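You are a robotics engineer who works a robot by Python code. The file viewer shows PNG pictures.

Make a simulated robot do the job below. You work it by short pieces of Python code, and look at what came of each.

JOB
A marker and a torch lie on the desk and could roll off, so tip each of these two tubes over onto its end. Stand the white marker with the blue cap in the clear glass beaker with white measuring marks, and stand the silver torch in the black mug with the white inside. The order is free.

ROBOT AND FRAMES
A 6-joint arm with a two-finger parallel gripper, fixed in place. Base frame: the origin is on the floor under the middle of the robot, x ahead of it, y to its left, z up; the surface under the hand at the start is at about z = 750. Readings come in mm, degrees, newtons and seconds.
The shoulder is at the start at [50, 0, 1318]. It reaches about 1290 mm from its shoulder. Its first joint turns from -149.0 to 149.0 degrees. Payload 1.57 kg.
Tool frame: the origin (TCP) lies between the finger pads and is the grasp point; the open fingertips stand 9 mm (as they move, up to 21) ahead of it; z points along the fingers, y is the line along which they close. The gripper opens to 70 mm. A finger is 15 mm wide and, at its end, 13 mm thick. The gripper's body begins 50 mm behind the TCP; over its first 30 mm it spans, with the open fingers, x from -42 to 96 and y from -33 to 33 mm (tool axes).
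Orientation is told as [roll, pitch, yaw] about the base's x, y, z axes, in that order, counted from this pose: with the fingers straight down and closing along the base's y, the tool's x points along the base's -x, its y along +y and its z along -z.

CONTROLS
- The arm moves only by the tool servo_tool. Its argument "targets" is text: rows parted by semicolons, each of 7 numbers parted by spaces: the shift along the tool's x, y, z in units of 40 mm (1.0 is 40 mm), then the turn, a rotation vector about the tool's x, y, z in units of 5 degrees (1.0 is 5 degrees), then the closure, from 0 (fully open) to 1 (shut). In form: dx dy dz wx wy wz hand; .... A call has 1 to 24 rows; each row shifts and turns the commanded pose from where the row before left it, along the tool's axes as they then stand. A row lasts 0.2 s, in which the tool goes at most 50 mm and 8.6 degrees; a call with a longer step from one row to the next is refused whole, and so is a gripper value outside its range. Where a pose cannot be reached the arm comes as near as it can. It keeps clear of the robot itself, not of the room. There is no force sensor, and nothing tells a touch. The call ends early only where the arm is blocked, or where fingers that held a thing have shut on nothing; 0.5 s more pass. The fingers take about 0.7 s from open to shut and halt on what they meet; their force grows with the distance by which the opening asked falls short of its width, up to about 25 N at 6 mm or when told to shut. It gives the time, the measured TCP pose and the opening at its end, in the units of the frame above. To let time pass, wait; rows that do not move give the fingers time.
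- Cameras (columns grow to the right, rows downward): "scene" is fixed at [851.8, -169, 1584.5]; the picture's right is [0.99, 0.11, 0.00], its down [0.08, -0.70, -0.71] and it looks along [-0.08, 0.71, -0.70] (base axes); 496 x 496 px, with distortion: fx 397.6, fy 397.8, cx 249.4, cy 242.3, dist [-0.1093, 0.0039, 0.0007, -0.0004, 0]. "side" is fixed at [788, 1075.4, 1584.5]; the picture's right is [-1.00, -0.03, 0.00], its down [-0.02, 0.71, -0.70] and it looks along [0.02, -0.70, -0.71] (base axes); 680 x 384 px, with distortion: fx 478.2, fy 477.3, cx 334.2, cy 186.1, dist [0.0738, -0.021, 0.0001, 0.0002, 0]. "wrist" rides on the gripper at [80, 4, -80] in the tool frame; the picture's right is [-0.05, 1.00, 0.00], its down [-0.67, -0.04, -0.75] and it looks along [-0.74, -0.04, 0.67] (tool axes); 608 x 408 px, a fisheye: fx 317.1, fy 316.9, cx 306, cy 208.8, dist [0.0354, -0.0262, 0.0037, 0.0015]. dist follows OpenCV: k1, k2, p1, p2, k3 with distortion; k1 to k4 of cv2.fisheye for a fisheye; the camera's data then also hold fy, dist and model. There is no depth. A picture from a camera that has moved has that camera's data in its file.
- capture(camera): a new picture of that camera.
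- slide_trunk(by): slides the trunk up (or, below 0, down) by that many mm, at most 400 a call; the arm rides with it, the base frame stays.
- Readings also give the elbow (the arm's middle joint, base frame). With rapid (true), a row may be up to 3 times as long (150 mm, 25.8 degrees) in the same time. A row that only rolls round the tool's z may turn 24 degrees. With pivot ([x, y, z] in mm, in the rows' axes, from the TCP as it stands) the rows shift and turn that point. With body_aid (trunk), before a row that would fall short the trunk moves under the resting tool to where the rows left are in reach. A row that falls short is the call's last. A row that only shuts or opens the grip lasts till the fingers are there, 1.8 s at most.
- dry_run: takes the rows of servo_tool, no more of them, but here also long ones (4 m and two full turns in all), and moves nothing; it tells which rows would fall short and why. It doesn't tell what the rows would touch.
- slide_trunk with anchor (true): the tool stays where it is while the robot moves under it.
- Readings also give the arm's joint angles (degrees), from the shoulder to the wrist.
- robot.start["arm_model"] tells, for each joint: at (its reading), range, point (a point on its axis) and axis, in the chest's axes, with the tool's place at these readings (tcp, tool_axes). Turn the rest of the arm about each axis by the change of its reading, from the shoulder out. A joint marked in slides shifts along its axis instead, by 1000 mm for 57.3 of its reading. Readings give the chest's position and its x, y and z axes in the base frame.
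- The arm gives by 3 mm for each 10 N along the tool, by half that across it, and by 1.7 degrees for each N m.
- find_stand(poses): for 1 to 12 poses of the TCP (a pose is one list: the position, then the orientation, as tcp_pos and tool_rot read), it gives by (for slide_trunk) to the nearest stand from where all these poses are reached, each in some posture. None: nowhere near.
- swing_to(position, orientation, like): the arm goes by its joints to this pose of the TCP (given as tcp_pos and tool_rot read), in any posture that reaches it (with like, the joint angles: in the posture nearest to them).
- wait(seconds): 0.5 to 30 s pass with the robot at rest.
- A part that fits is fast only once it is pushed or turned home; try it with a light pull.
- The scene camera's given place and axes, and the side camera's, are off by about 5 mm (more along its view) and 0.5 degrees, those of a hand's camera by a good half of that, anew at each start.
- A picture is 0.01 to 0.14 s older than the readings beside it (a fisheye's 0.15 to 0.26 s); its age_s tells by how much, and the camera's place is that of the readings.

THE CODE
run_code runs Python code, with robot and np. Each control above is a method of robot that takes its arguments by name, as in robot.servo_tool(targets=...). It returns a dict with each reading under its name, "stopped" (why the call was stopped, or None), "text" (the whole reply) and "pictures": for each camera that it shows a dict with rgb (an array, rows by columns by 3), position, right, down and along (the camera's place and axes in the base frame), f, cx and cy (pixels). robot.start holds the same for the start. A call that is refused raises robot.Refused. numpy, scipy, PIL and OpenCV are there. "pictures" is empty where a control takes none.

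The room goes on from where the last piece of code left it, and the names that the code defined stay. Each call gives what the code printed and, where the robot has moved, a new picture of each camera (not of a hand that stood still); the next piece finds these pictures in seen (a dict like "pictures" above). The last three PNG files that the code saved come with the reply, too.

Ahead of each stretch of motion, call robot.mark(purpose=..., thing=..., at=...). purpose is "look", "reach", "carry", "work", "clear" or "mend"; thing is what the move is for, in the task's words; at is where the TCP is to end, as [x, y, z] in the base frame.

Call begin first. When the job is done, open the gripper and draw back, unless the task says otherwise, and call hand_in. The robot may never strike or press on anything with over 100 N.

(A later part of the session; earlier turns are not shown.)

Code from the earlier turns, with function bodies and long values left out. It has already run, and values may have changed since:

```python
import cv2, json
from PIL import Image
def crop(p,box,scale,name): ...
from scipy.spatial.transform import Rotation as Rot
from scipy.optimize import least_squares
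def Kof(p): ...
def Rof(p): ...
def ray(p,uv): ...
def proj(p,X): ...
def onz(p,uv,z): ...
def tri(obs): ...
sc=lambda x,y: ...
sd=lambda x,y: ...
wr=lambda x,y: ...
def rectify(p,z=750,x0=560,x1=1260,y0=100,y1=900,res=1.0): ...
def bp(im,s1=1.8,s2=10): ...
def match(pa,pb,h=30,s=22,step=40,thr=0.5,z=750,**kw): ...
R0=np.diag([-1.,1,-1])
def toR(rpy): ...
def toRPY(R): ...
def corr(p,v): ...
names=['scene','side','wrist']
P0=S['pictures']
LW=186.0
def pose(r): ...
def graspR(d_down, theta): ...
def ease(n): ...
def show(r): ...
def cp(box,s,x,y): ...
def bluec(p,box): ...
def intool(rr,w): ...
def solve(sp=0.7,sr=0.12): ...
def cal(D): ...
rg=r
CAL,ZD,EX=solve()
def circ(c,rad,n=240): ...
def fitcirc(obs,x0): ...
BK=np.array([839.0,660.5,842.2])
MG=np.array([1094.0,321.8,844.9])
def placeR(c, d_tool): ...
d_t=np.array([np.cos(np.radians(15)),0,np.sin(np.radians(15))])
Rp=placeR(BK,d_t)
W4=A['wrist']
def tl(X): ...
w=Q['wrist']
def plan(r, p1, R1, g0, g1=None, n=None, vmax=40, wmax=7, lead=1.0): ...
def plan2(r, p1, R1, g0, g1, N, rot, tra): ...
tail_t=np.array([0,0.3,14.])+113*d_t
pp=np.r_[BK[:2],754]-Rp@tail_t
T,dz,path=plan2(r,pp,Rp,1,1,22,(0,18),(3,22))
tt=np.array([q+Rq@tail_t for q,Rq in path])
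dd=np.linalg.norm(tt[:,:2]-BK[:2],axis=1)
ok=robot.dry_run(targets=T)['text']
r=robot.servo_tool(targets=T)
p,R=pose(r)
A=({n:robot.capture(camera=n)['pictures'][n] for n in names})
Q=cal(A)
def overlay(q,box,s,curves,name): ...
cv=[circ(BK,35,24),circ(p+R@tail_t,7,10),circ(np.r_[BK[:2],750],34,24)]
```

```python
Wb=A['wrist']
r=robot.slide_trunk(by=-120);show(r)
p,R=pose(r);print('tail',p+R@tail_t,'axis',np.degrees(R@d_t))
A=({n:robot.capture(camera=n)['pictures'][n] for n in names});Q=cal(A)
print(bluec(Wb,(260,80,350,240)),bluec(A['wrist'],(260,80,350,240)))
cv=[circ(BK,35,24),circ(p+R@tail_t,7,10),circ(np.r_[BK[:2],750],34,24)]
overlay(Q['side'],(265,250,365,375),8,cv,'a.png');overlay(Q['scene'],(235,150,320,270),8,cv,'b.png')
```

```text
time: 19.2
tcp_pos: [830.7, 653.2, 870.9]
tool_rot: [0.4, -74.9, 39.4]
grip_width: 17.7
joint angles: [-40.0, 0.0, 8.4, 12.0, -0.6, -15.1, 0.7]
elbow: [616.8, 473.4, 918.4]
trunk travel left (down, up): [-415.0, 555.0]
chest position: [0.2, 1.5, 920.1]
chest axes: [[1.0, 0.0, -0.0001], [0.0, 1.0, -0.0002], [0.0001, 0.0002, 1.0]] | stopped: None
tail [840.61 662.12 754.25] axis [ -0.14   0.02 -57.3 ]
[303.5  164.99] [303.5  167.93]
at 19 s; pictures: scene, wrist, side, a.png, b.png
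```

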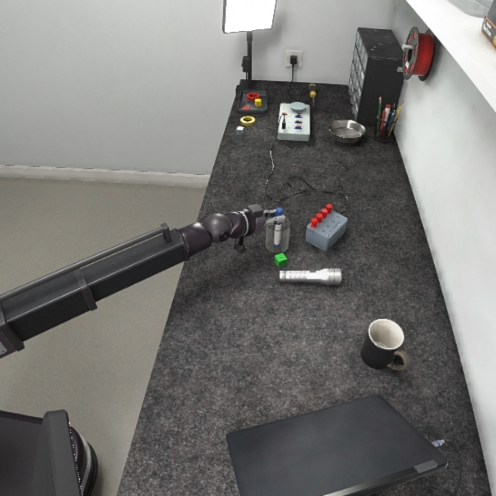

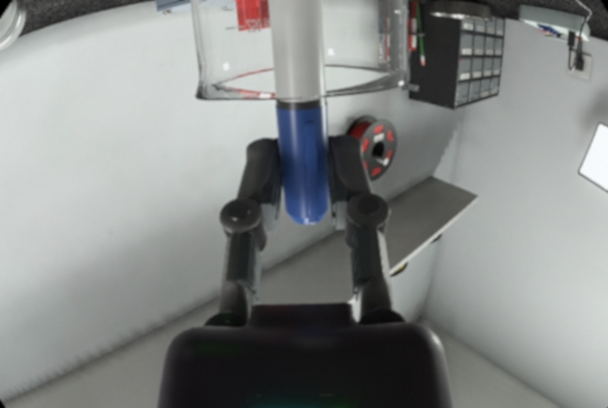

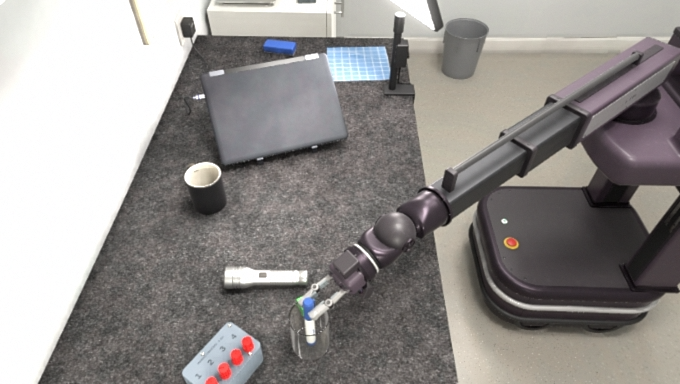

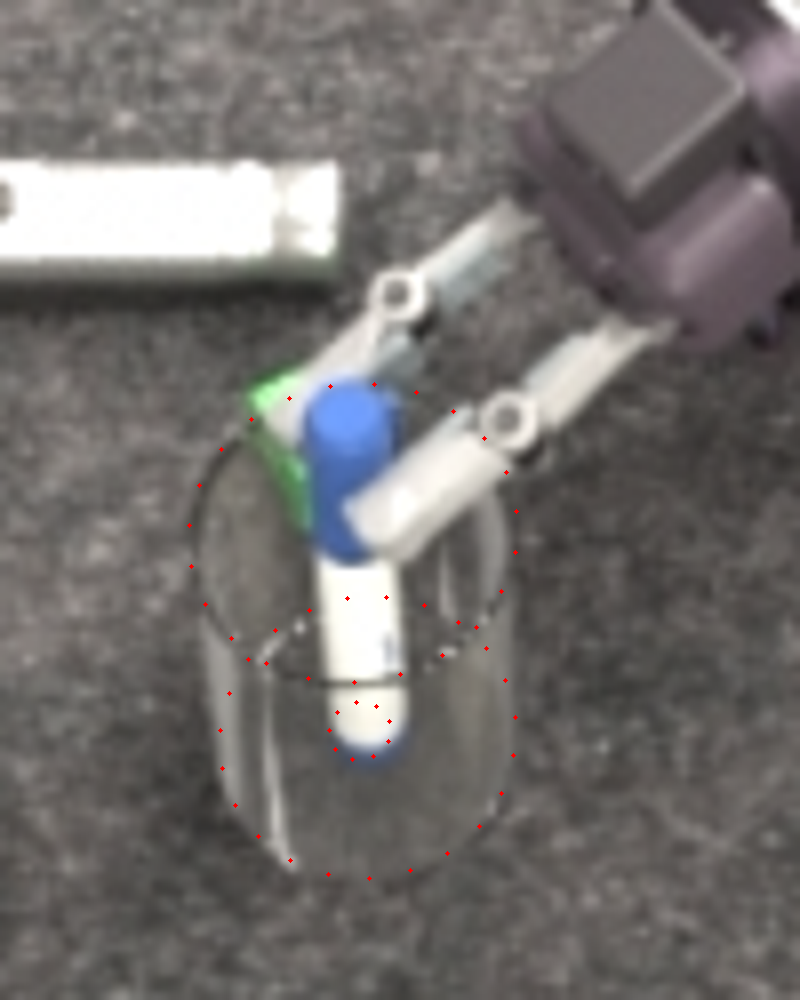

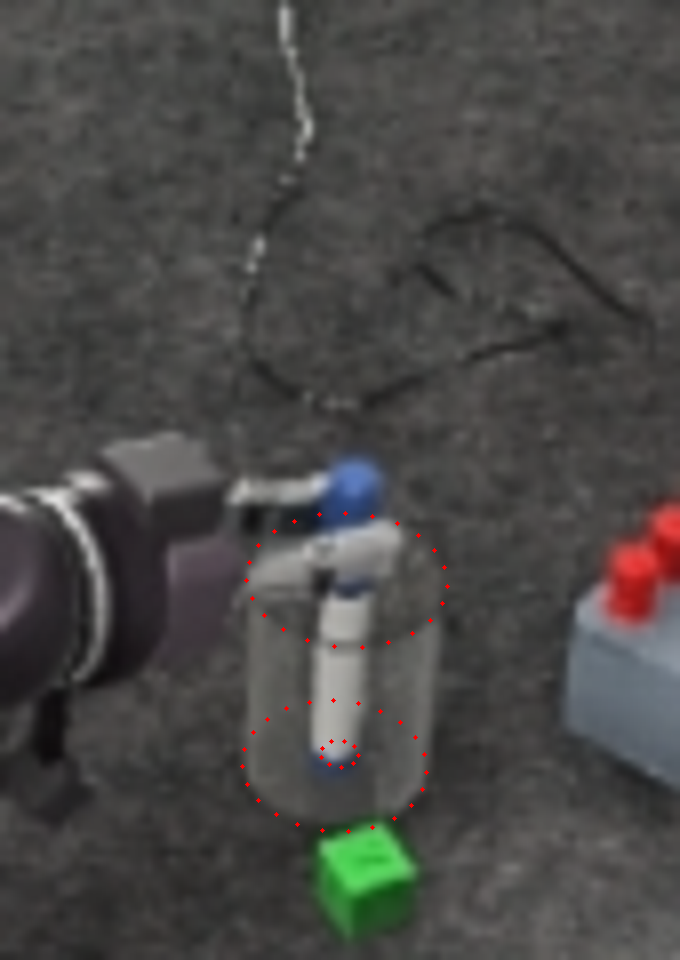

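```python
p,R=pose(r)
robot.mark(purpose='clear',thing='white marker with the blue cap',at=(p+[0,0,100]).round(1).tolist())
r=robot.servo_tool(targets='0 0 0 0 0 0 0.66;0 0 0 0 0 0 0');show(r)
A=({n:robot.capture(camera=n)['pictures'][n] for n in names});Q=cal(A)
crop(A['side'],(215,255,345,370),8,'a.png');crop(W4,(470,155,560,330),6,'b.png');crop(A['scene'],(260,200,350,295),10,'c.png')
```

```text
time: 20.9
tcp_pos: [829.4, 653.0, 871.6]
tool_rot: [0.4, -74.8, 39.5]
grip_width: 69.7
joint angles: [-40.0, 0.0, 8.4, 12.0, -0.6, -15.2, 0.7]
elbow: [613.8, 471.6, 918.9]
joints allow a turn about the tool's z of: [170.0, -170.0]
trunk travel left (down, up): [-415.0, 555.0]
chest position: [0.4, 0.7, 920.1]
chest axes: [[1.0, 0.0, 0.0001], [0.0, 1.0, -0.0001], [-0.0001, 0.0001, 1.0]] | stopped: None
at 21 s; pictures: scene, wrist, side, a.png, b.png, c.png
```

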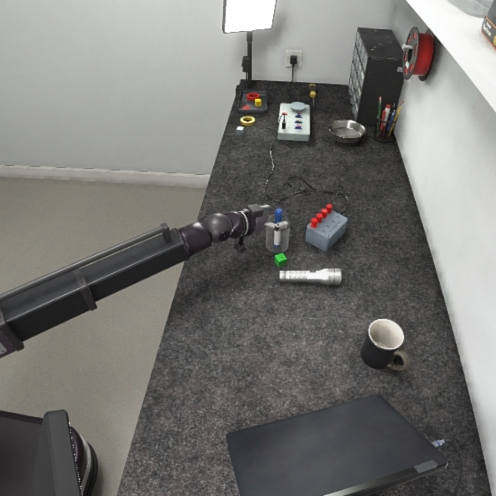

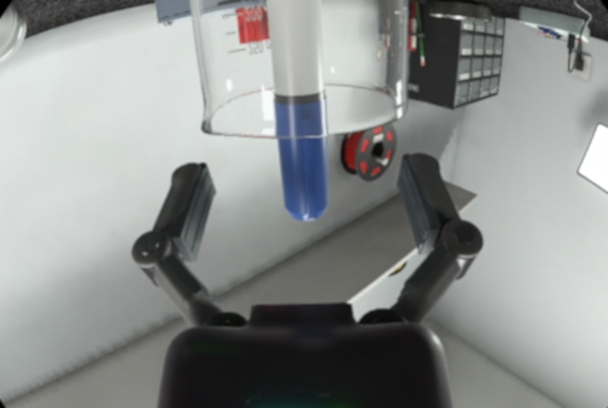

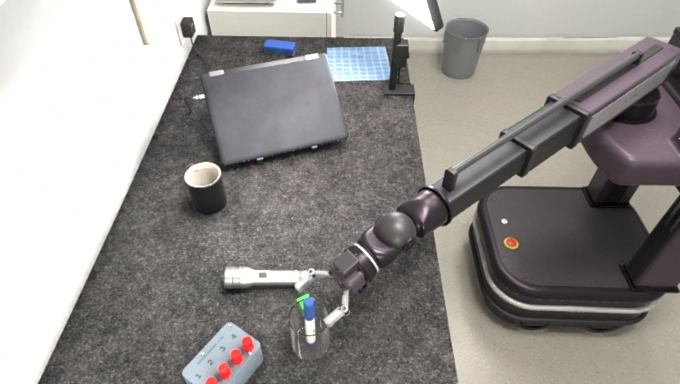

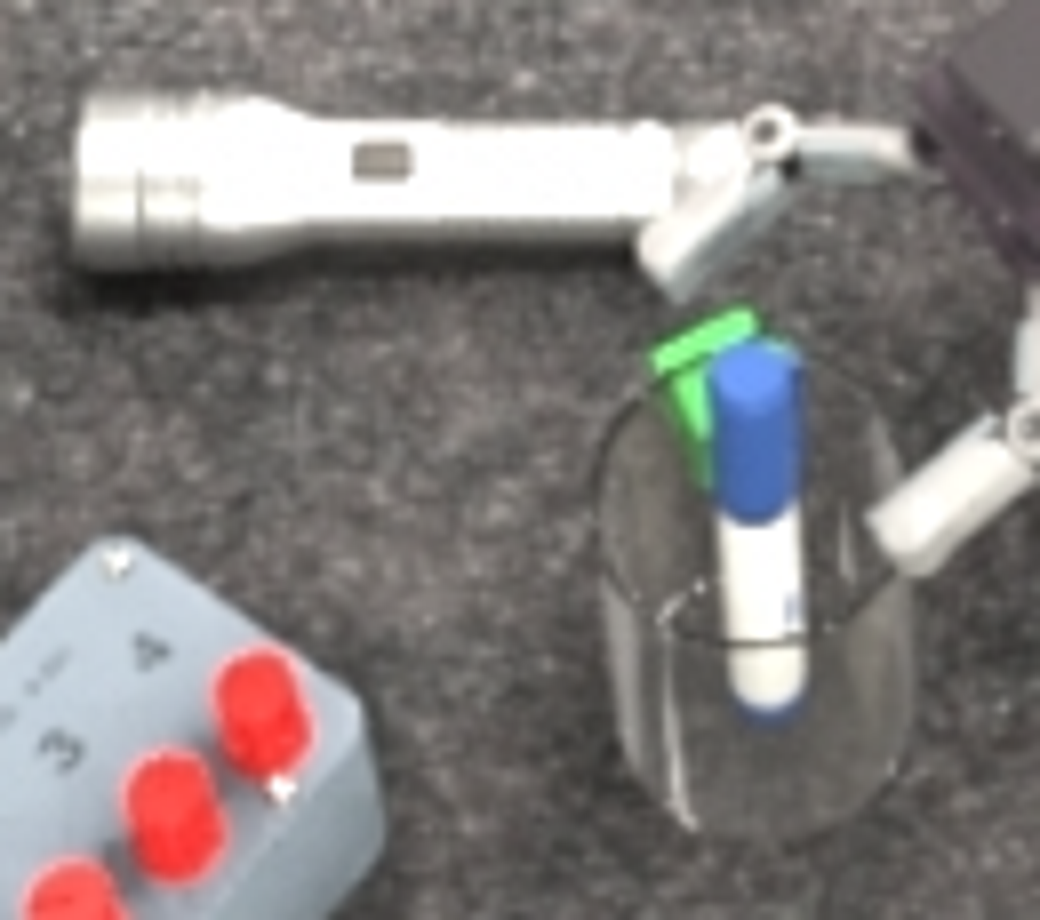

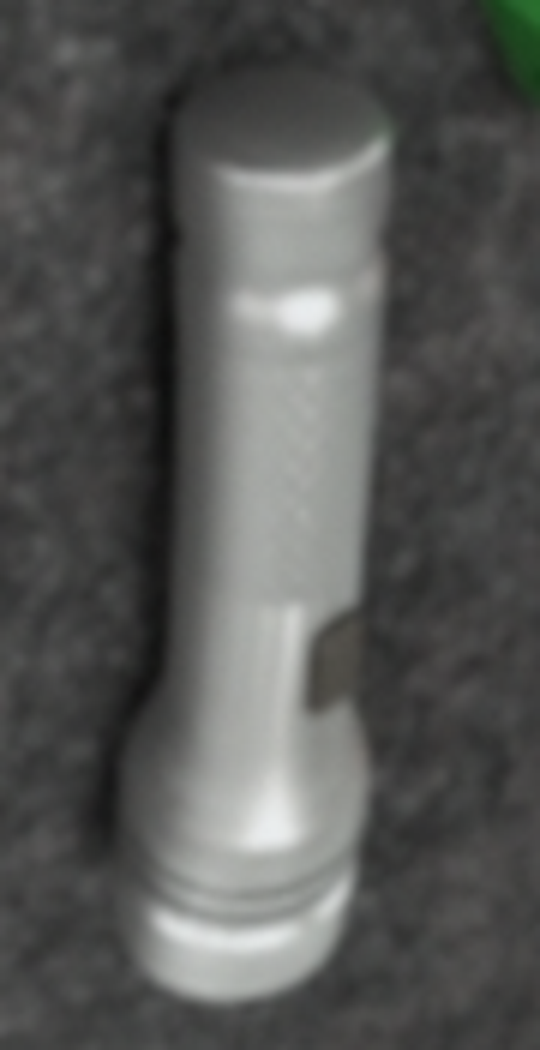

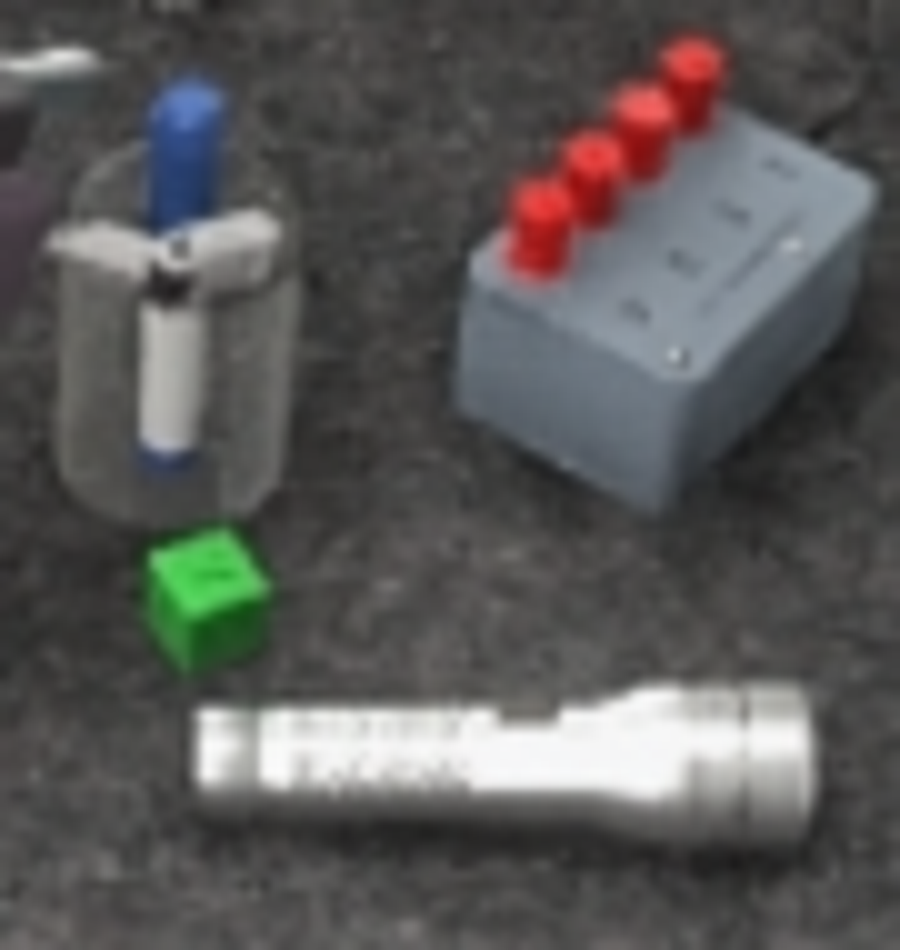

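```python
w4=corr(W4,CAL['wrist'])
f4=lambda x,y:(w4,cp((470,155),6,x,y));fs=lambda x,y:(Q['side'],cp((215,255),8,x,y));fc=lambda x,y:(Q['scene'],cp((260,200),10,x,y))
body=[f4(172,150),f4(175,400),f4(170,600),f4(390,170),f4(378,400),f4(364,580),fs(400,118),fs(600,121),fs(400,247),fs(600,245),fc(300,704),fc(470,704),fc(300,818),fc(500,822)]
head=[f4(120,790),f4(122,900),f4(368,790),f4(352,900),fs(110,92),fs(220,94),fs(110,271),fs(220,269),fc(690,682),fc(790,682),fc(690,842),fc(790,845)]
def ldist(o,d,a,u): n=np.cross(d,u);return abs((a-o)@n)/np.linalg.norm(n)
def f(v):
    a=np.array([853,v[0],v[1]]);b=np.array([1018,v[2],v[3]]);u=(b-a)/np.linalg.norm(b-a)
    return [ldist(q['position'],ray(q,uv),a,u)-v[4] for q,uv in body]+[ldist(q['position'],ray(q,uv),a,u)-v[5] for q,uv in head]
s=least_squares(f,[531,766,539,772,16,22]);print(s.x,s.fun.round(1))
print('tail',tri([f4(282,125),fc(195,762),sd(550,511)]));print('head',tri([fs(75,182),fc(815,763)]))
print('groove',tri([fs(138,182),fc(747,763)]),'cone end',tri([fs(235,182),fc(660,763)]))
print('button4 top',tri([fs(258,690),fc(542,203)]),'box corner',tri([fs(115,538),fc(675,385)]))
```

```text
[531.49 762.54 540.67 772.53  15.47  21.66] [-0.   0.3  0.5 -0.6 -0.7 -0.2  0.2 -0.3  0.5 -0.1  0.7  0.7 -1.   0.1
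  1.2 -0.5 -0.6  0.3  0.1 -0.3  0.2 -0.3  0.2  0.1 -0.7  0.2]
tail (array([853.9, 531.2, 763.7]), [array([ 0.5, -1.6]), array([0.1, 0.1]), array([-0.4, -0.4])])
head (array([1018.5,  540.8,  772.4]), [array([-0.5, -0. ]), array([-0.3,  0. ])])
groove (array([1001.8,  540.1,  771.5]), [array([0.3, 0. ]), array([ 0.2, -0. ])]) cone end (array([978.3, 538.7, 770.1]), [array([0.1, 0. ]), array([ 0.1, -0. ])])
button4 top (array([940.9, 699.3, 825.3]), [array([-0.1, -0. ]), array([-0.1,  0. ])]) box corner (array([981.9, 652.8, 801.9]), [array([0.5, 0. ]), array([ 0.3, -0. ])])
at 21 s; pictures: none, as the robot has not moved
```

```python
Rz=lambda a:Rot.from_euler('z',a,degrees=True).as_matrix();Rx=lambda a:Rot.from_euler('x',a,degrees=True).as_matrix();Ry=lambda a:Rot.from_euler('y',a,degrees=True).as_matrix()
RH=Ry(-90)@R0
def FK(q):
    az,rad,z,a,b,c=q;R=Rz(az)@Rx(a)@Ry(-b)@Rx(c)@RH
    return np.array([50,0,z])+Rz(az)@[rad,0,0]+LW*R[:,2],R
def IK(p,R):
    w=np.array(p)-LW*R[:,2];az=np.degrees(np.arctan2(w[1],w[0]-50))
    a,b,c=Rot.from_matrix(Rz(-az)@R@RH.T).as_euler('XYX',degrees=True)
    return np.array([az,np.hypot(w[0]-50,w[1]),w[2],a,-b,c])
def planj(p0,Ra,p1,R1,g0,g1,N,rot,tra):
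    q0,q1=IK(p0,Ra),IK(p1,R1);dz=q1[2]-q0[2];q1[2]=q0[2]
    prof=lambda a,b:np.r_[np.zeros(a),ease(b-a),np.ones(N-b)]
    rows=[];path=[];p,R=p0,Ra
    for sr,st,s in zip(prof(*rot),prof(*tra),ease(N)):
        pn,Rn=FK(q0+(q1-q0)*np.r_[[st]*3,[sr]*3])
        rows.append(np.r_[R.T@(pn-p)/40,np.degrees(Rot.from_matrix(R.T@Rn).as_rotvec())/5,g0+(g1-g0)*s]);p,R=pn,Rn;path.append((p,R))
    rows=np.array(rows);print('max step',np.linalg.norm(rows[:,:3],axis=1).max()*40,np.linalg.norm(rows[:,3:6],axis=1).max()*5)
    return ';'.join(' '.join('%.4f'%v for v in row) for row in rows),dz,path
print(IK(*pose(r)),r['joint angles'],IK(*pose(rg)),rg['joint angles'])
dt=-np.array([165,9.2,8.6]);dt/=np.linalg.norm(dt);gt=np.array([995.5,539.4,771.2])
Rt=graspR(dt,7);pt=gt-2*Rt[:,2];print(pt,toRPY(Rt),IK(pt,Rt))
p,R=pose(r)
T,dz,path=planj(p+[0,0,95],R,pt,Rt,0,0,17,(1,17),(0,17));print(dz)
pts=np.array([[0,48,9],[0,-48,9],[0,35,9],[0,-35,9],[104,4,-88],[88,4,-72],[20,0,-50],[-42,0,-50]])
for q,Rq in path:
    X=q+pts@Rq.T;dh=np.linalg.norm(X[:,:2]-BK[:2],axis=1)
    print(q,'marker',np.hypot(np.clip(dh-10,0,None),np.clip(X[:,2]-893,0,None)).min().round(),'lowest',X[:,2].min().round())
print(robot.dry_run(targets=T)['text'])
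```

```text
[ 39.97 837.3  920.37  -0.19 -15.2    0.31] [-40.0, 0.0, 8.4, 12.0, -0.6, -15.2, 0.7] [  26.11  850.92  950.71    9.61 -101.18   40.77] [-26.1, 0.0, 8.7, 12.6, 9.6, -101.3, 40.8]
[995.64 539.41 773.2 ] [-0.    4.02  3.19] [  29.4  1100.35  958.74    1.78  -93.61   26.26]
max step 25.4821623722314 7.168502698309323
-56.62877498669434
[832.5  653.24 966.6 ] marker 75.0 lowest 889.0
[841.26 653.45 964.05] marker 71.0 lowest 888.0
[854.98 652.92 956.45] marker 63.0 lowest 886.0
[873.21 651.06 944.04] marker 53.0 lowest 882.0
[891.96 646.97 927.28] marker 47.0 lowest 878.0
[908.18 640.7  909.21] marker 48.0 lowest 875.0
[922.73 633.02 892.52] marker 58.0 lowest 874.0
[935.7  624.07 877.43] marker 71.0 lowest 864.0
[947.22 614.02 864.14] marker 79.0 lowest 850.0
[957.44 603.03 852.81] marker 86.0 lowest 838.0
[966.52 591.26 843.59] marker 93.0 lowest 829.0
[974.66 578.86 836.61] marker 102.0 lowest 822.0
[982.08 565.99 831.95] marker 110.0 lowest 819.0
[988.15 554.46 829.83] marker 117.0 lowest 818.0
[992.33 546.12 829.45] marker 124.0 lowest 819.0
[994.81 541.09 829.67] marker 128.0 lowest 820.0
[995.64 539.41 829.82] marker 130.0 lowest 821.0
every row is in reach
at 21 s; pictures: scene, wrist, side
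```

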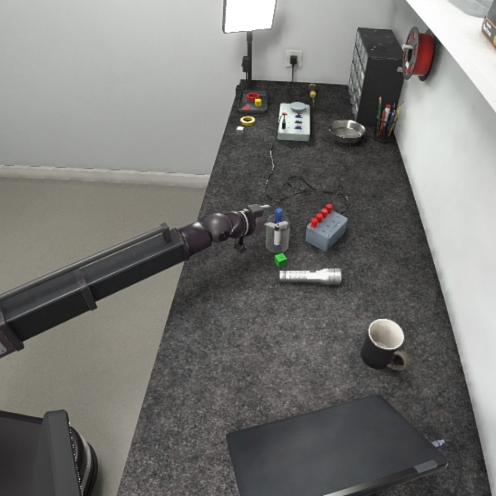

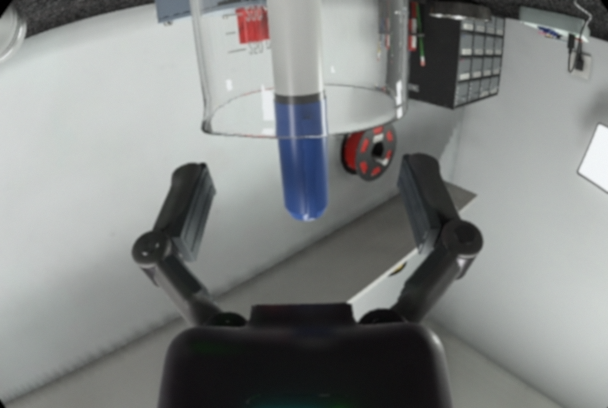

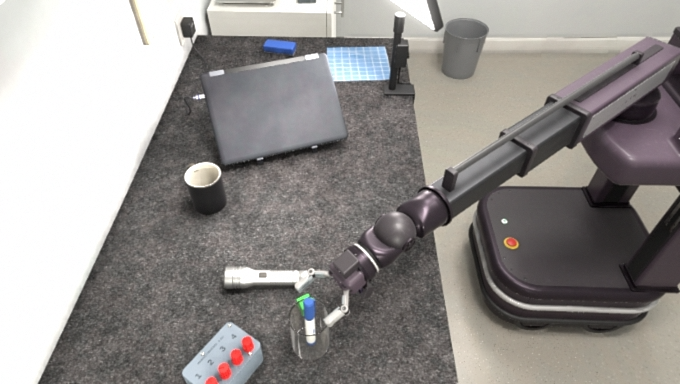

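```python
r=robot.slide_trunk(by=100);print(r['tcp_pos'],r['stopped'])
robot.mark(purpose='reach',thing='silver torch',at=pt.round(1).tolist())
T,dz,path=planj(*pose(r),pt,Rt,0,0,17,(1,17),(0,16))
r=robot.servo_tool(targets=T);show(r)
A=({n:robot.capture(camera=n)['pictures'][n] for n in names});Q=cal(A)
def ring(c,u,rad,n=20):
    a=np.cross(u,[0.3,1,0.1]);a/=np.linalg.norm(a);b=np.cross(u,a);t=np.linspace(0,2*np.pi,n)[:,None];return c+rad*(np.cos(t)*a+np.sin(t)*b)
def torchcv(g,d): return [ring(g-23*d,d,21.7),ring(g+16*d,d,21.7),ring(g+40*d,d,15.5),ring(g+90*d,d,15.5),ring(g+142.3*d,d,15.5)]
overlay(Q['wrist'],(200,0,420,260),4,torchcv(gt,dt),'a.png')
```

```text
[829.2, 651.3, 970.3] None
max step 27.040691812752087 7.198373911607121
time: 26.5
tcp_pos: [996.5, 540.0, 834.0]
tool_rot: [0.2, 3.8, 3.2]
grip_width: 69.7
joint angles: [-29.5, 0.0, 17.4, 18.2, 1.8, -93.4, 26.2]
elbow: [924.3, 492.0, 1017.5]
joints allow a turn about the tool's z of: [140.0, -190.0]
trunk travel left (down, up): [-515.0, 455.0]
chest position: [1.1, -0.4, 1019.7]
chest axes: [[1.0, 0.0, -0.0001], [0.0, 1.0, -0.0001], [0.0001, 0.0001, 1.0]] | stopped: None
at 26 s; pictures: scene, wrist, side, a.png
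```

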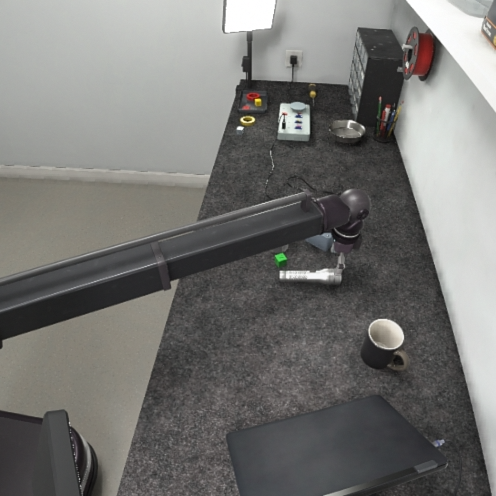

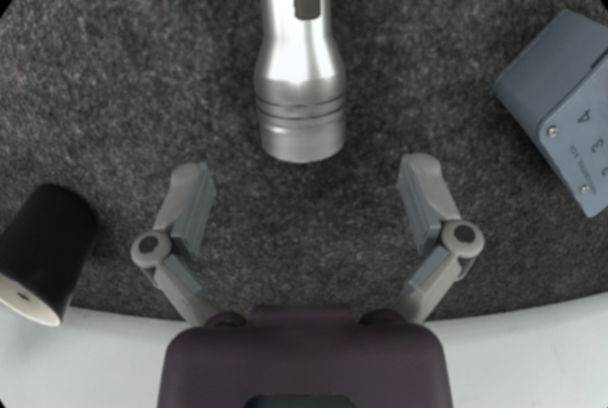

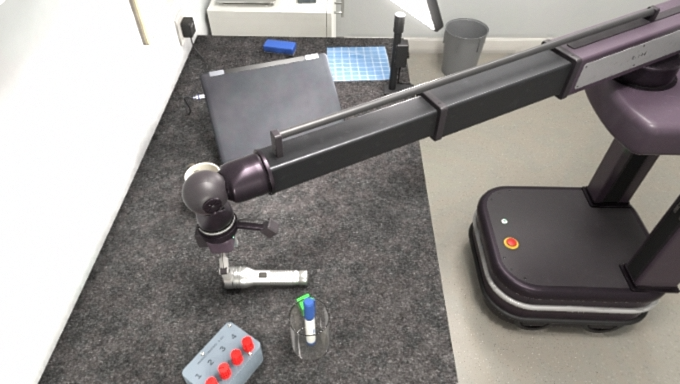

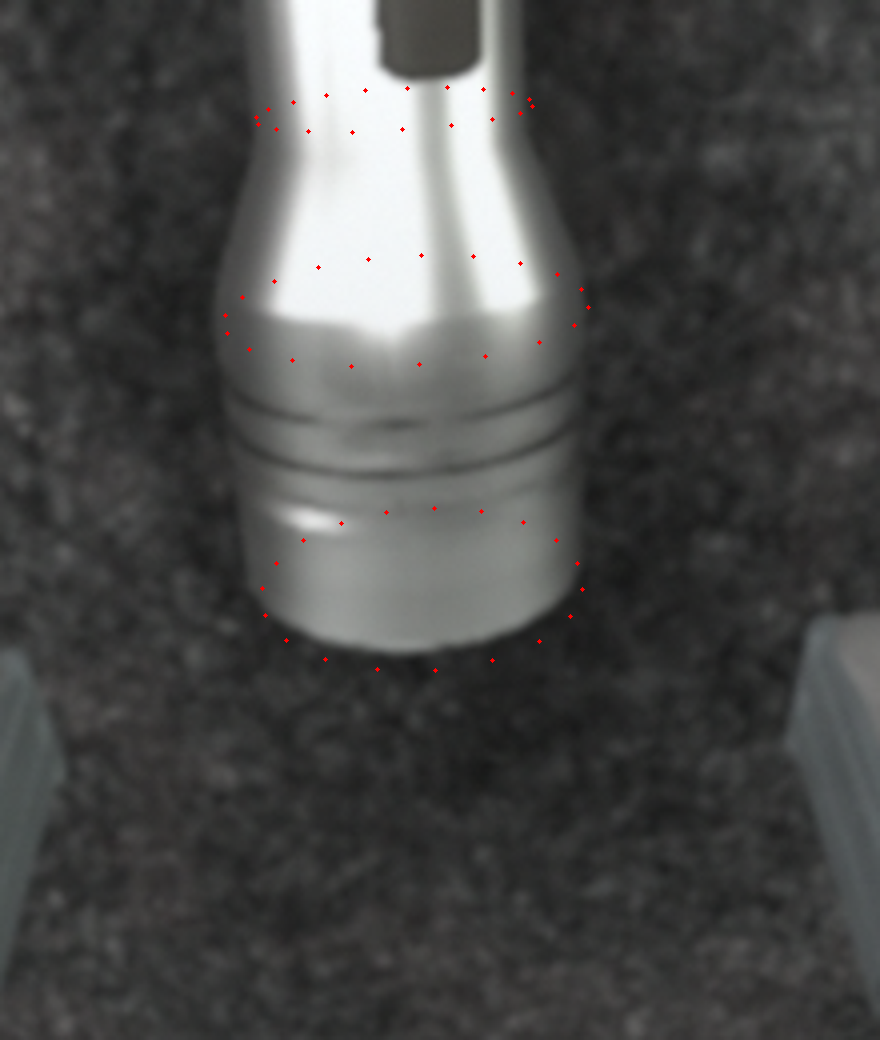

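```python
r=robot.slide_trunk(by=-61);show(r)
B=robot.capture(camera='side')['pictures']['side']
def brightc(p,box):
    g=p['rgb'].astype(float).min(2);x0,y0,x1,y1=box;w=np.clip(g[y0:y1,x0:x1]-190,0,None);Y,X=np.mgrid[y0:y1,x0:x1]
    return np.array([(w*X).sum(),(w*Y).sum()])/w.sum()
e=brightc(B,(280,264,315,292))-brightc(A['side'],(280,264,315,292));print(e)
if r['stopped'] is None and np.linalg.norm(e)<1.5:
    r=robot.servo_tool(targets='0 0 0 0 0 0 1');show(r)
```

```text
time: 27.7
tcp_pos: [995.6, 541.3, 774.3]
tool_rot: [0.1, 4.2, 3.3]
grip_width: 69.7
joint angles: [-29.4, 0.0, 17.4, 18.2, 1.9, -93.7, 26.2]
elbow: [923.1, 491.3, 958.6]
trunk travel left (down, up): [-454.0, 516.0]
chest position: [-0.9, 0.6, 959.6]
chest axes: [[1.0, 0.0, 0.0001], [0.0, 1.0, 0.0], [-0.0001, 0.0, 1.0]] | stopped: None
[-0.1   0.03]
time: 28.9
tcp_pos: [996.0, 541.2, 774.3]
tool_rot: [0.1, 4.3, 3.3]
grip_width: 43.5
joint angles: [-29.4, 0.0, 17.4, 18.2, 2.0, -93.9, 26.2]
elbow: [923.8, 493.2, 958.4]
joints allow a turn about the tool's z of: [140.0, -190.0]
trunk travel left (down, up): [-454.0, 516.0]
chest position: [-0.0, -0.0, 959.3]
chest axes: [[1.0, 0.0, 0.0007], [0.0, 1.0, 0.0004], [-0.0007, -0.0004, 1.0]] | stopped: None
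at 29 s; pictures: scene, wrist, side
```

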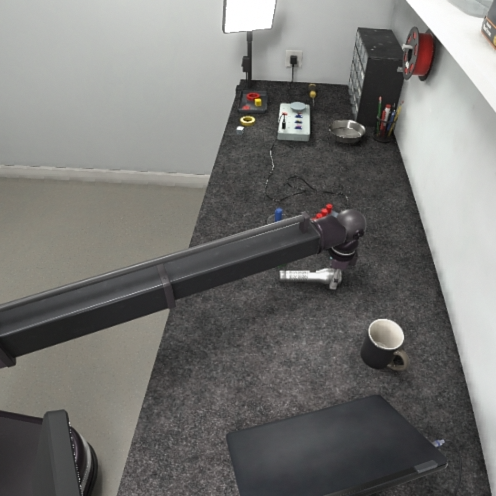

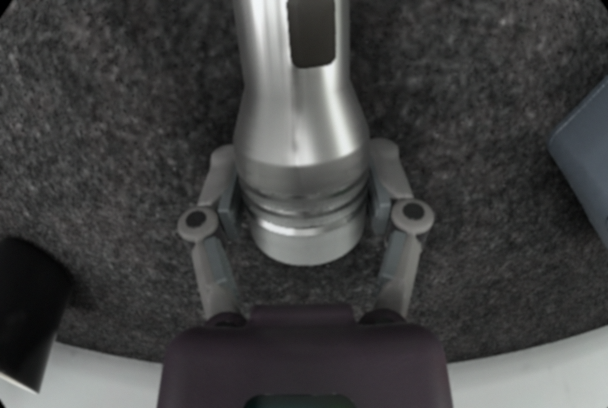

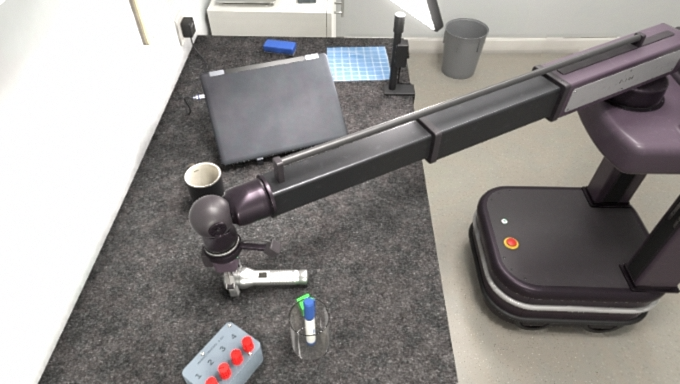

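```python
Wg=seen['wrist'];rt=r
robot.mark(purpose='carry',thing='silver torch',at=[1092.0,321.0,898.0])
r=robot.slide_trunk(by=100);show(r)
A=({n:robot.capture(camera=n)['pictures'][n] for n in names});Q=cal(A)
p0,Ra=pose(rt);g_t=Ra.T@(gt-p0);d_t=Ra.T@dt;print(g_t,d_t)
p,R=pose(r);cv=torchcv(p+R@g_t,R@d_t)
overlay(Q['side'],(200,215,320,300),8,cv,'a.png');overlay(Q['scene'],(265,220,365,295),10,cv,'b.png')
```

```text
time: 30.6
tcp_pos: [996.6, 541.1, 872.2]
tool_rot: [0.2, 4.0, 3.3]
grip_width: 43.5
joint angles: [-29.4, 0.0, 17.4, 18.2, 1.8, -93.5, 26.2]
elbow: [924.5, 493.4, 1058.9]
trunk travel left (down, up): [-554.0, 416.0]
chest position: [-0.6, -0.3, 1059.2]
chest axes: [[1.0, 0.0, -0.0003], [0.0, 1.0, -0.0002], [0.0003, 0.0002, 1.0]] | stopped: None
[ 0.37 -1.77  3.13] [0.99 0.   0.13]
at 31 s; pictures: scene, wrist, side, a.png, b.png
```

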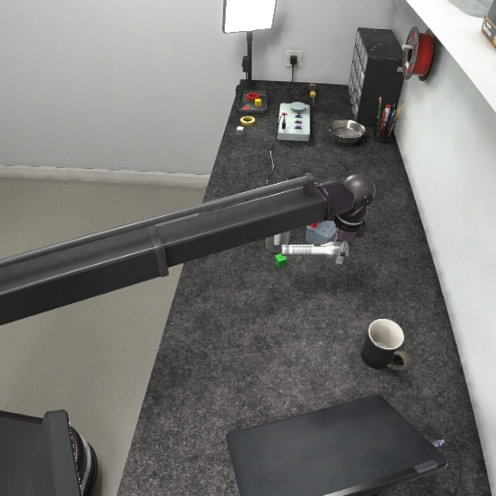

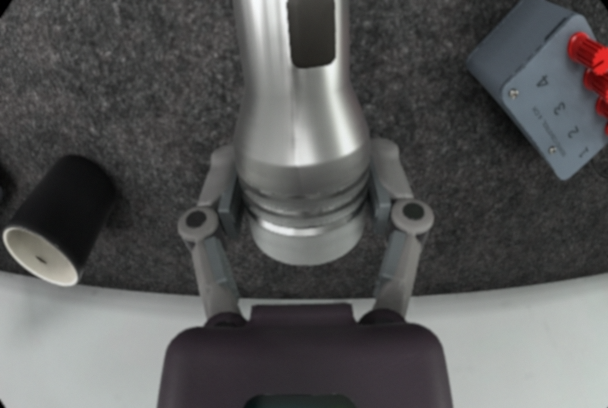

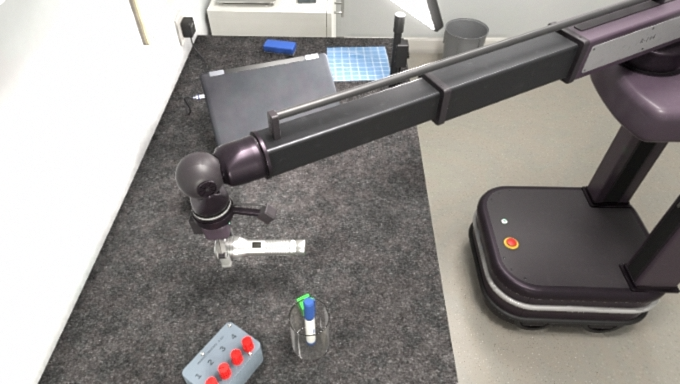

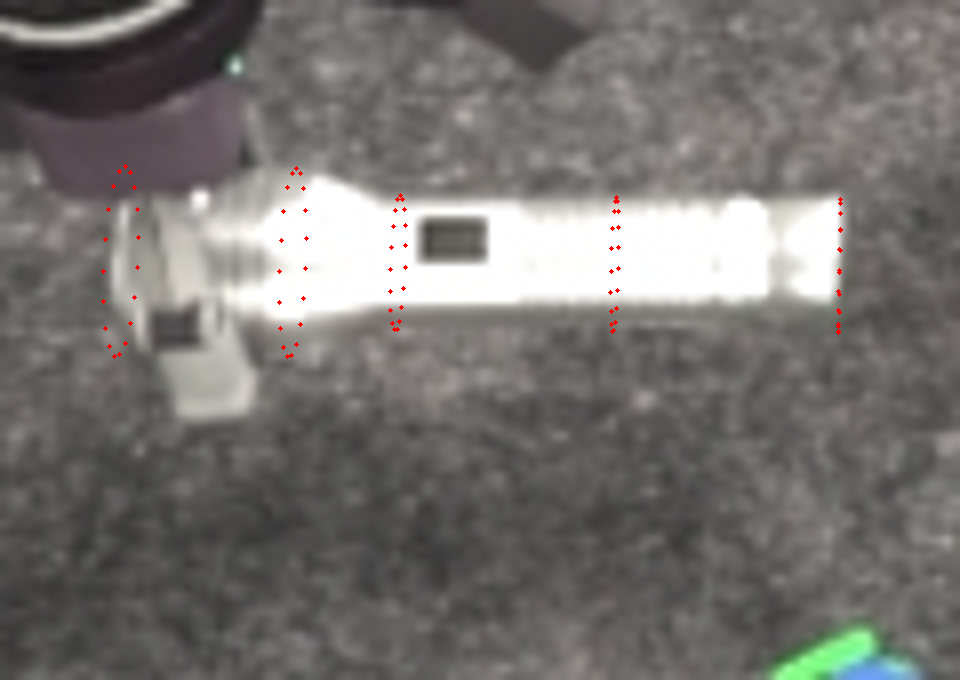

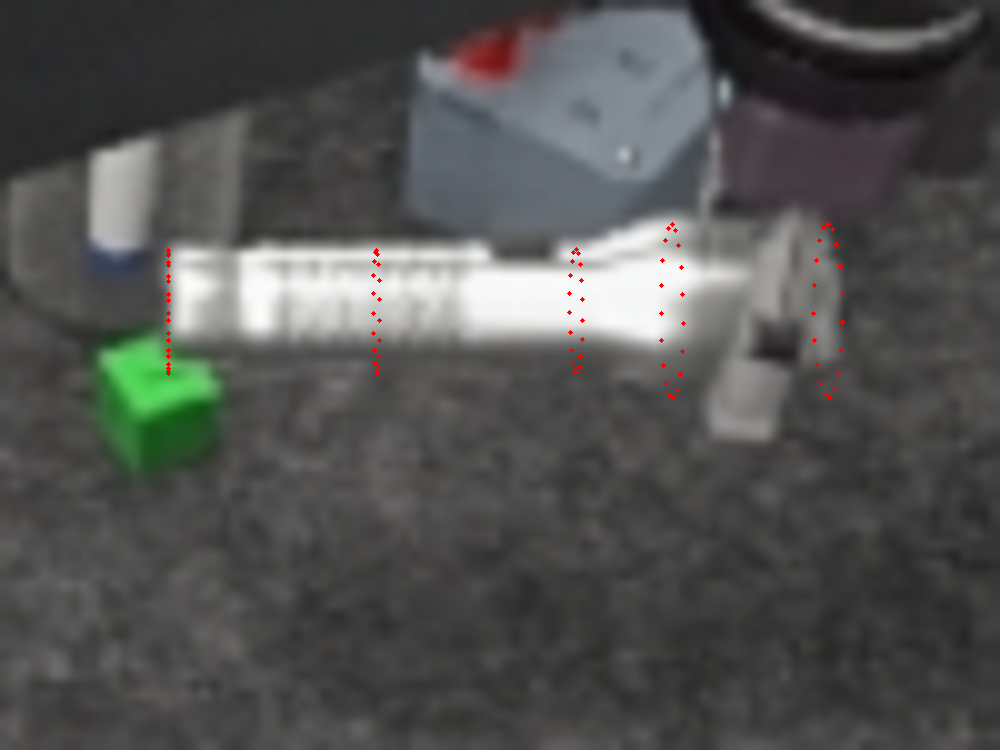

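```python
q=dict(Q['scene']);q['rgb']=np.mean([P0['scene']['rgb'],A['scene']['rgb'],seen['scene']['rgb']],0)
crop(q,(355,312,415,377),14,'a.png')
overlay(q,(355,312,415,377),14,[circ(MG,40,40),circ(np.r_[MG[:2],750],37,40),circ(np.r_[MG[:2],757],30,30)],'b.png')
overlay(Q['wrist'],(0,145,130,295),6,[circ(MG,40,40),circ(np.r_[MG[:2],750],37,40)],'c.png')
d_t=np.array([np.cos(np.radians(7.2)),0,np.sin(np.radians(7.2))]);g_t=np.array([0.4,0,2.5]);tail_t=g_t+142.5*d_t
Rp=placeR(MG,d_t);pp=np.r_[MG[:2],757]-Rp@tail_t;print(pp,IK(pp,Rp))
T,dz,path=planj(*pose(r),pp,Rp,1,1,20,(0,18),(0,20));print(dz)
tt=np.array([a+Rq@tail_t for a,Rq in path]);dd=np.linalg.norm(tt[:,:2]-MG[:2],axis=1);print(np.c_[tt,dd])
print(robot.dry_run(targets=T)['text'])
```

```text
[1091.68  321.08  900.21] [ 17.13 905.51 923.52   0.    -7.2   -0.  ]
max step 24.512584671393356 6.4449085975902225
-134.22362252563823
[[ 855.9   531.59  859.89  317.33]
 [ 861.8   527.53  854.42  310.23]
 [ 872.07  520.86  845.91  298.12]
 [ 887.27  511.64  835.39  280.67]
 [ 905.68  501.17  825.49  260.07]
 [ 925.02  490.65  818.    238.88]
 [ 945.04  479.93  813.08  217.24]
 [ 965.48  468.88  810.82  195.32]
 [ 986.06  457.4   811.32  173.31]
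 [1006.5   445.37  814.62  151.41]
 [1026.47  432.69  820.73  129.84]
 [1045.67  419.3   829.62  108.82]
 [1063.76  405.12  841.24   88.64]
 [1080.42  390.11  855.47   69.64]
 [1092.77  374.02  869.97   52.23]
 [1098.68  356.97  881.43   35.48]
 [1099.81  341.67  888.73   20.7 ]
 [1097.67  330.64  891.22    9.57]
 [1094.92  324.    891.22    2.39]
 [1094.    321.8   891.22    0.  ]]
every row is in reach
at 31 s; pictures: scene, wrist, side, a.png, b.png, c.png
```

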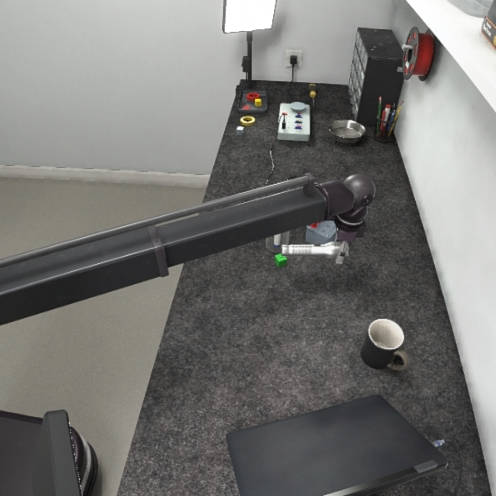

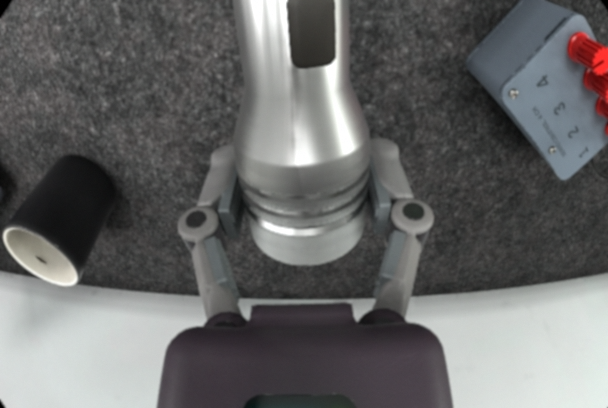

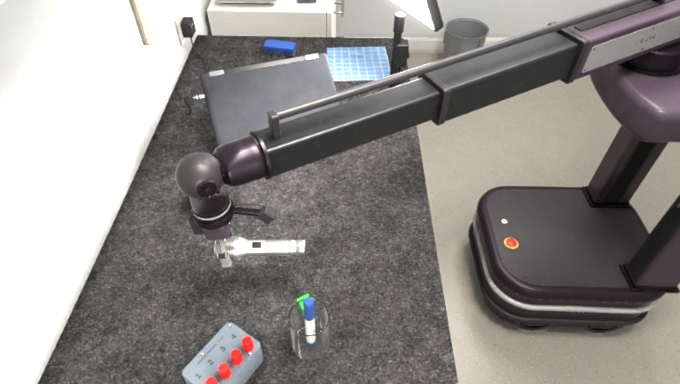

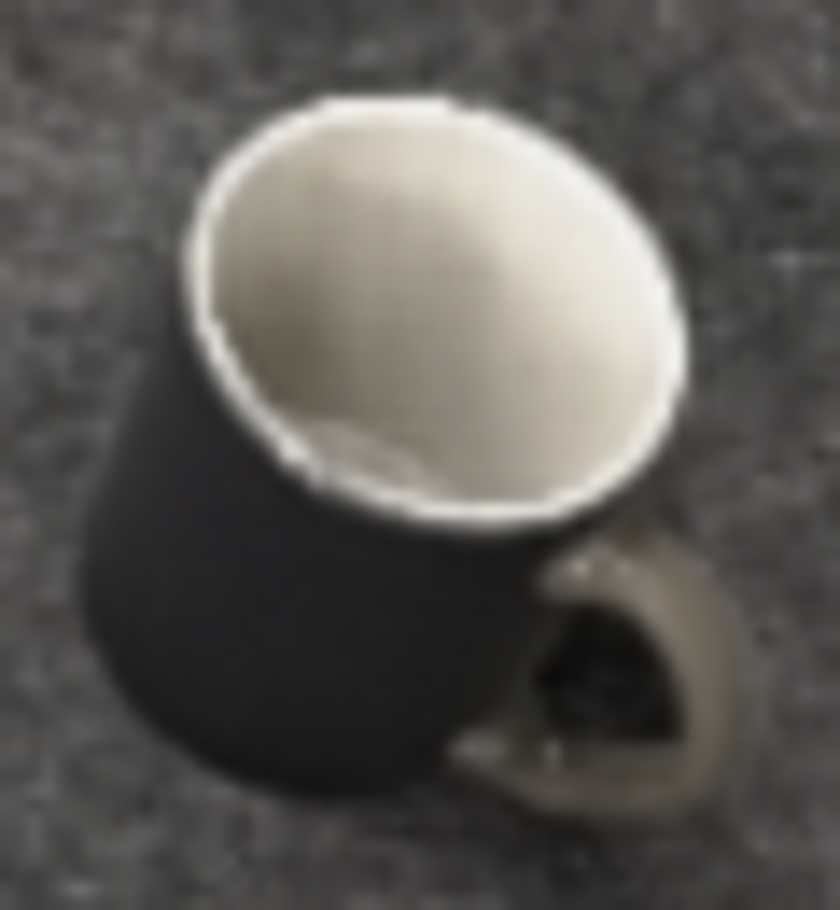

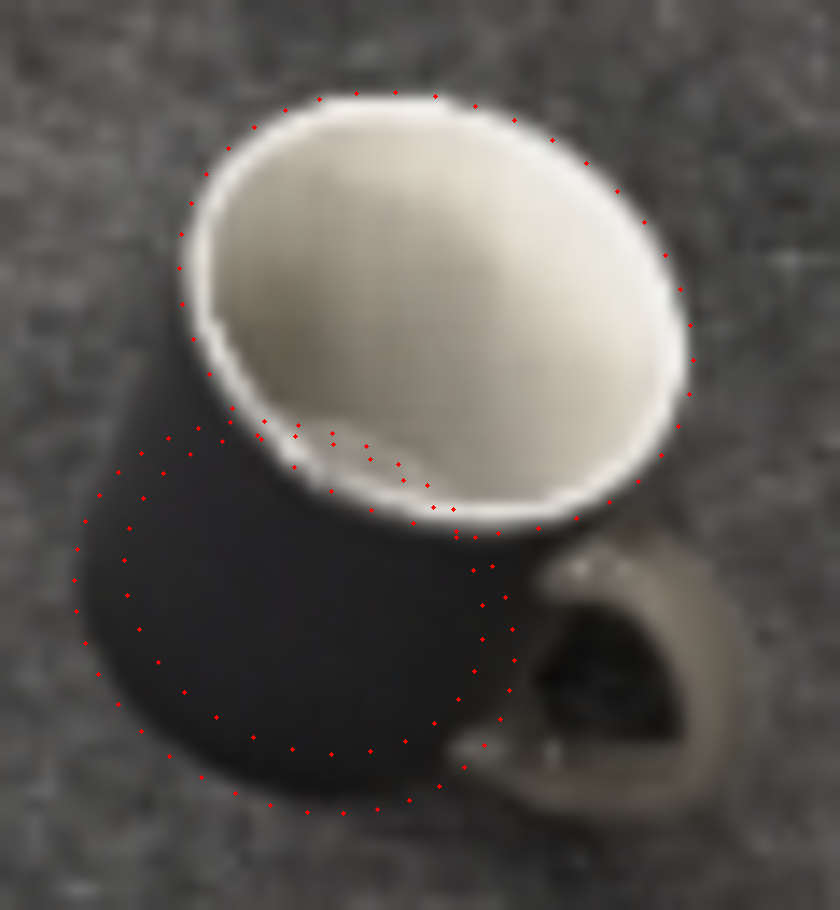

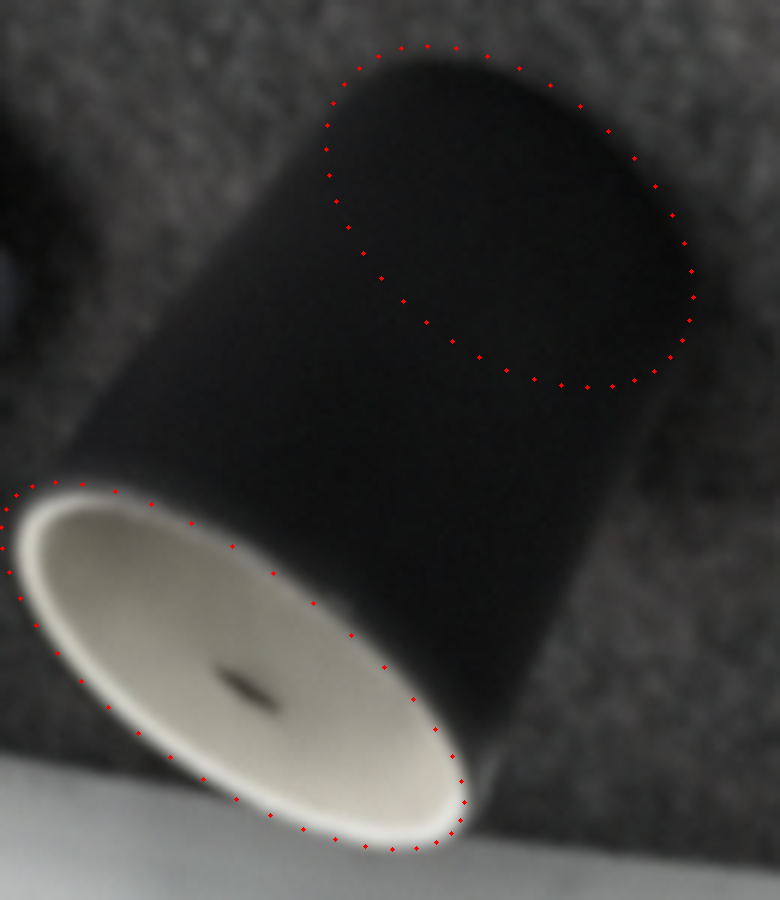

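```python
T,dz,path=planj(*pose(r),pp,Rp,1,1,21,(0,18),(0,21))
tt=np.array([a+Rq@tail_t for a,Rq in path]);dd=np.linalg.norm(tt[:,:2]-MG[:2],axis=1)
clr=np.hypot(np.clip(dd-55.5,0,None),np.clip(tt[:,2]-845,0,None)).min();ok=robot.dry_run(targets=T)['text'];print(clr,ok)
if clr>20 and 'every row' in ok:
    r=robot.servo_tool(targets=T);show(r)
    p,R=pose(r);print('tail',p+R@tail_t,'axis',np.degrees(R@d_t))
    A=({n:robot.capture(camera=n)['pictures'][n] for n in names});Q=cal(A)
    cv=torchcv(p+R@g_t,R@d_t)+[circ(MG,40,30)]
    overlay(Q['side'],(145,95,245,220),8,cv,'a.png');overlay(Q['scene'],(350,255,460,380),8,cv,'b.png')
```

```text
max step 23.89662124607453 6.444469639232708
27.170632688521735 every row is in reach
time: 35.2
tcp_pos: [1089.8, 319.9, 1035.6]
tool_rot: [-2.7, -82.6, 19.8]
grip_width: 43.5
joint angles: [-17.1, 0.0, 11.8, 12.5, -0.3, -7.4, 0.0]
elbow: [819.3, 236.7, 1059.6]
joints allow a turn about the tool's z of: [170.0, -180.0]
trunk travel left (down, up): [-554.0, 416.0]
chest position: [0.6, 0.5, 1060.6]
chest axes: [[1.0, 0.0, -0.0002], [0.0, 1.0, 0.0], [0.0002, 0.0, 1.0]] | stopped: None
tail [1091.92  319.64  892.39] axis [ -0.08  -0.39 -57.29]
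at 35 s; pictures: scene, wrist, side, a.png, b.png
```

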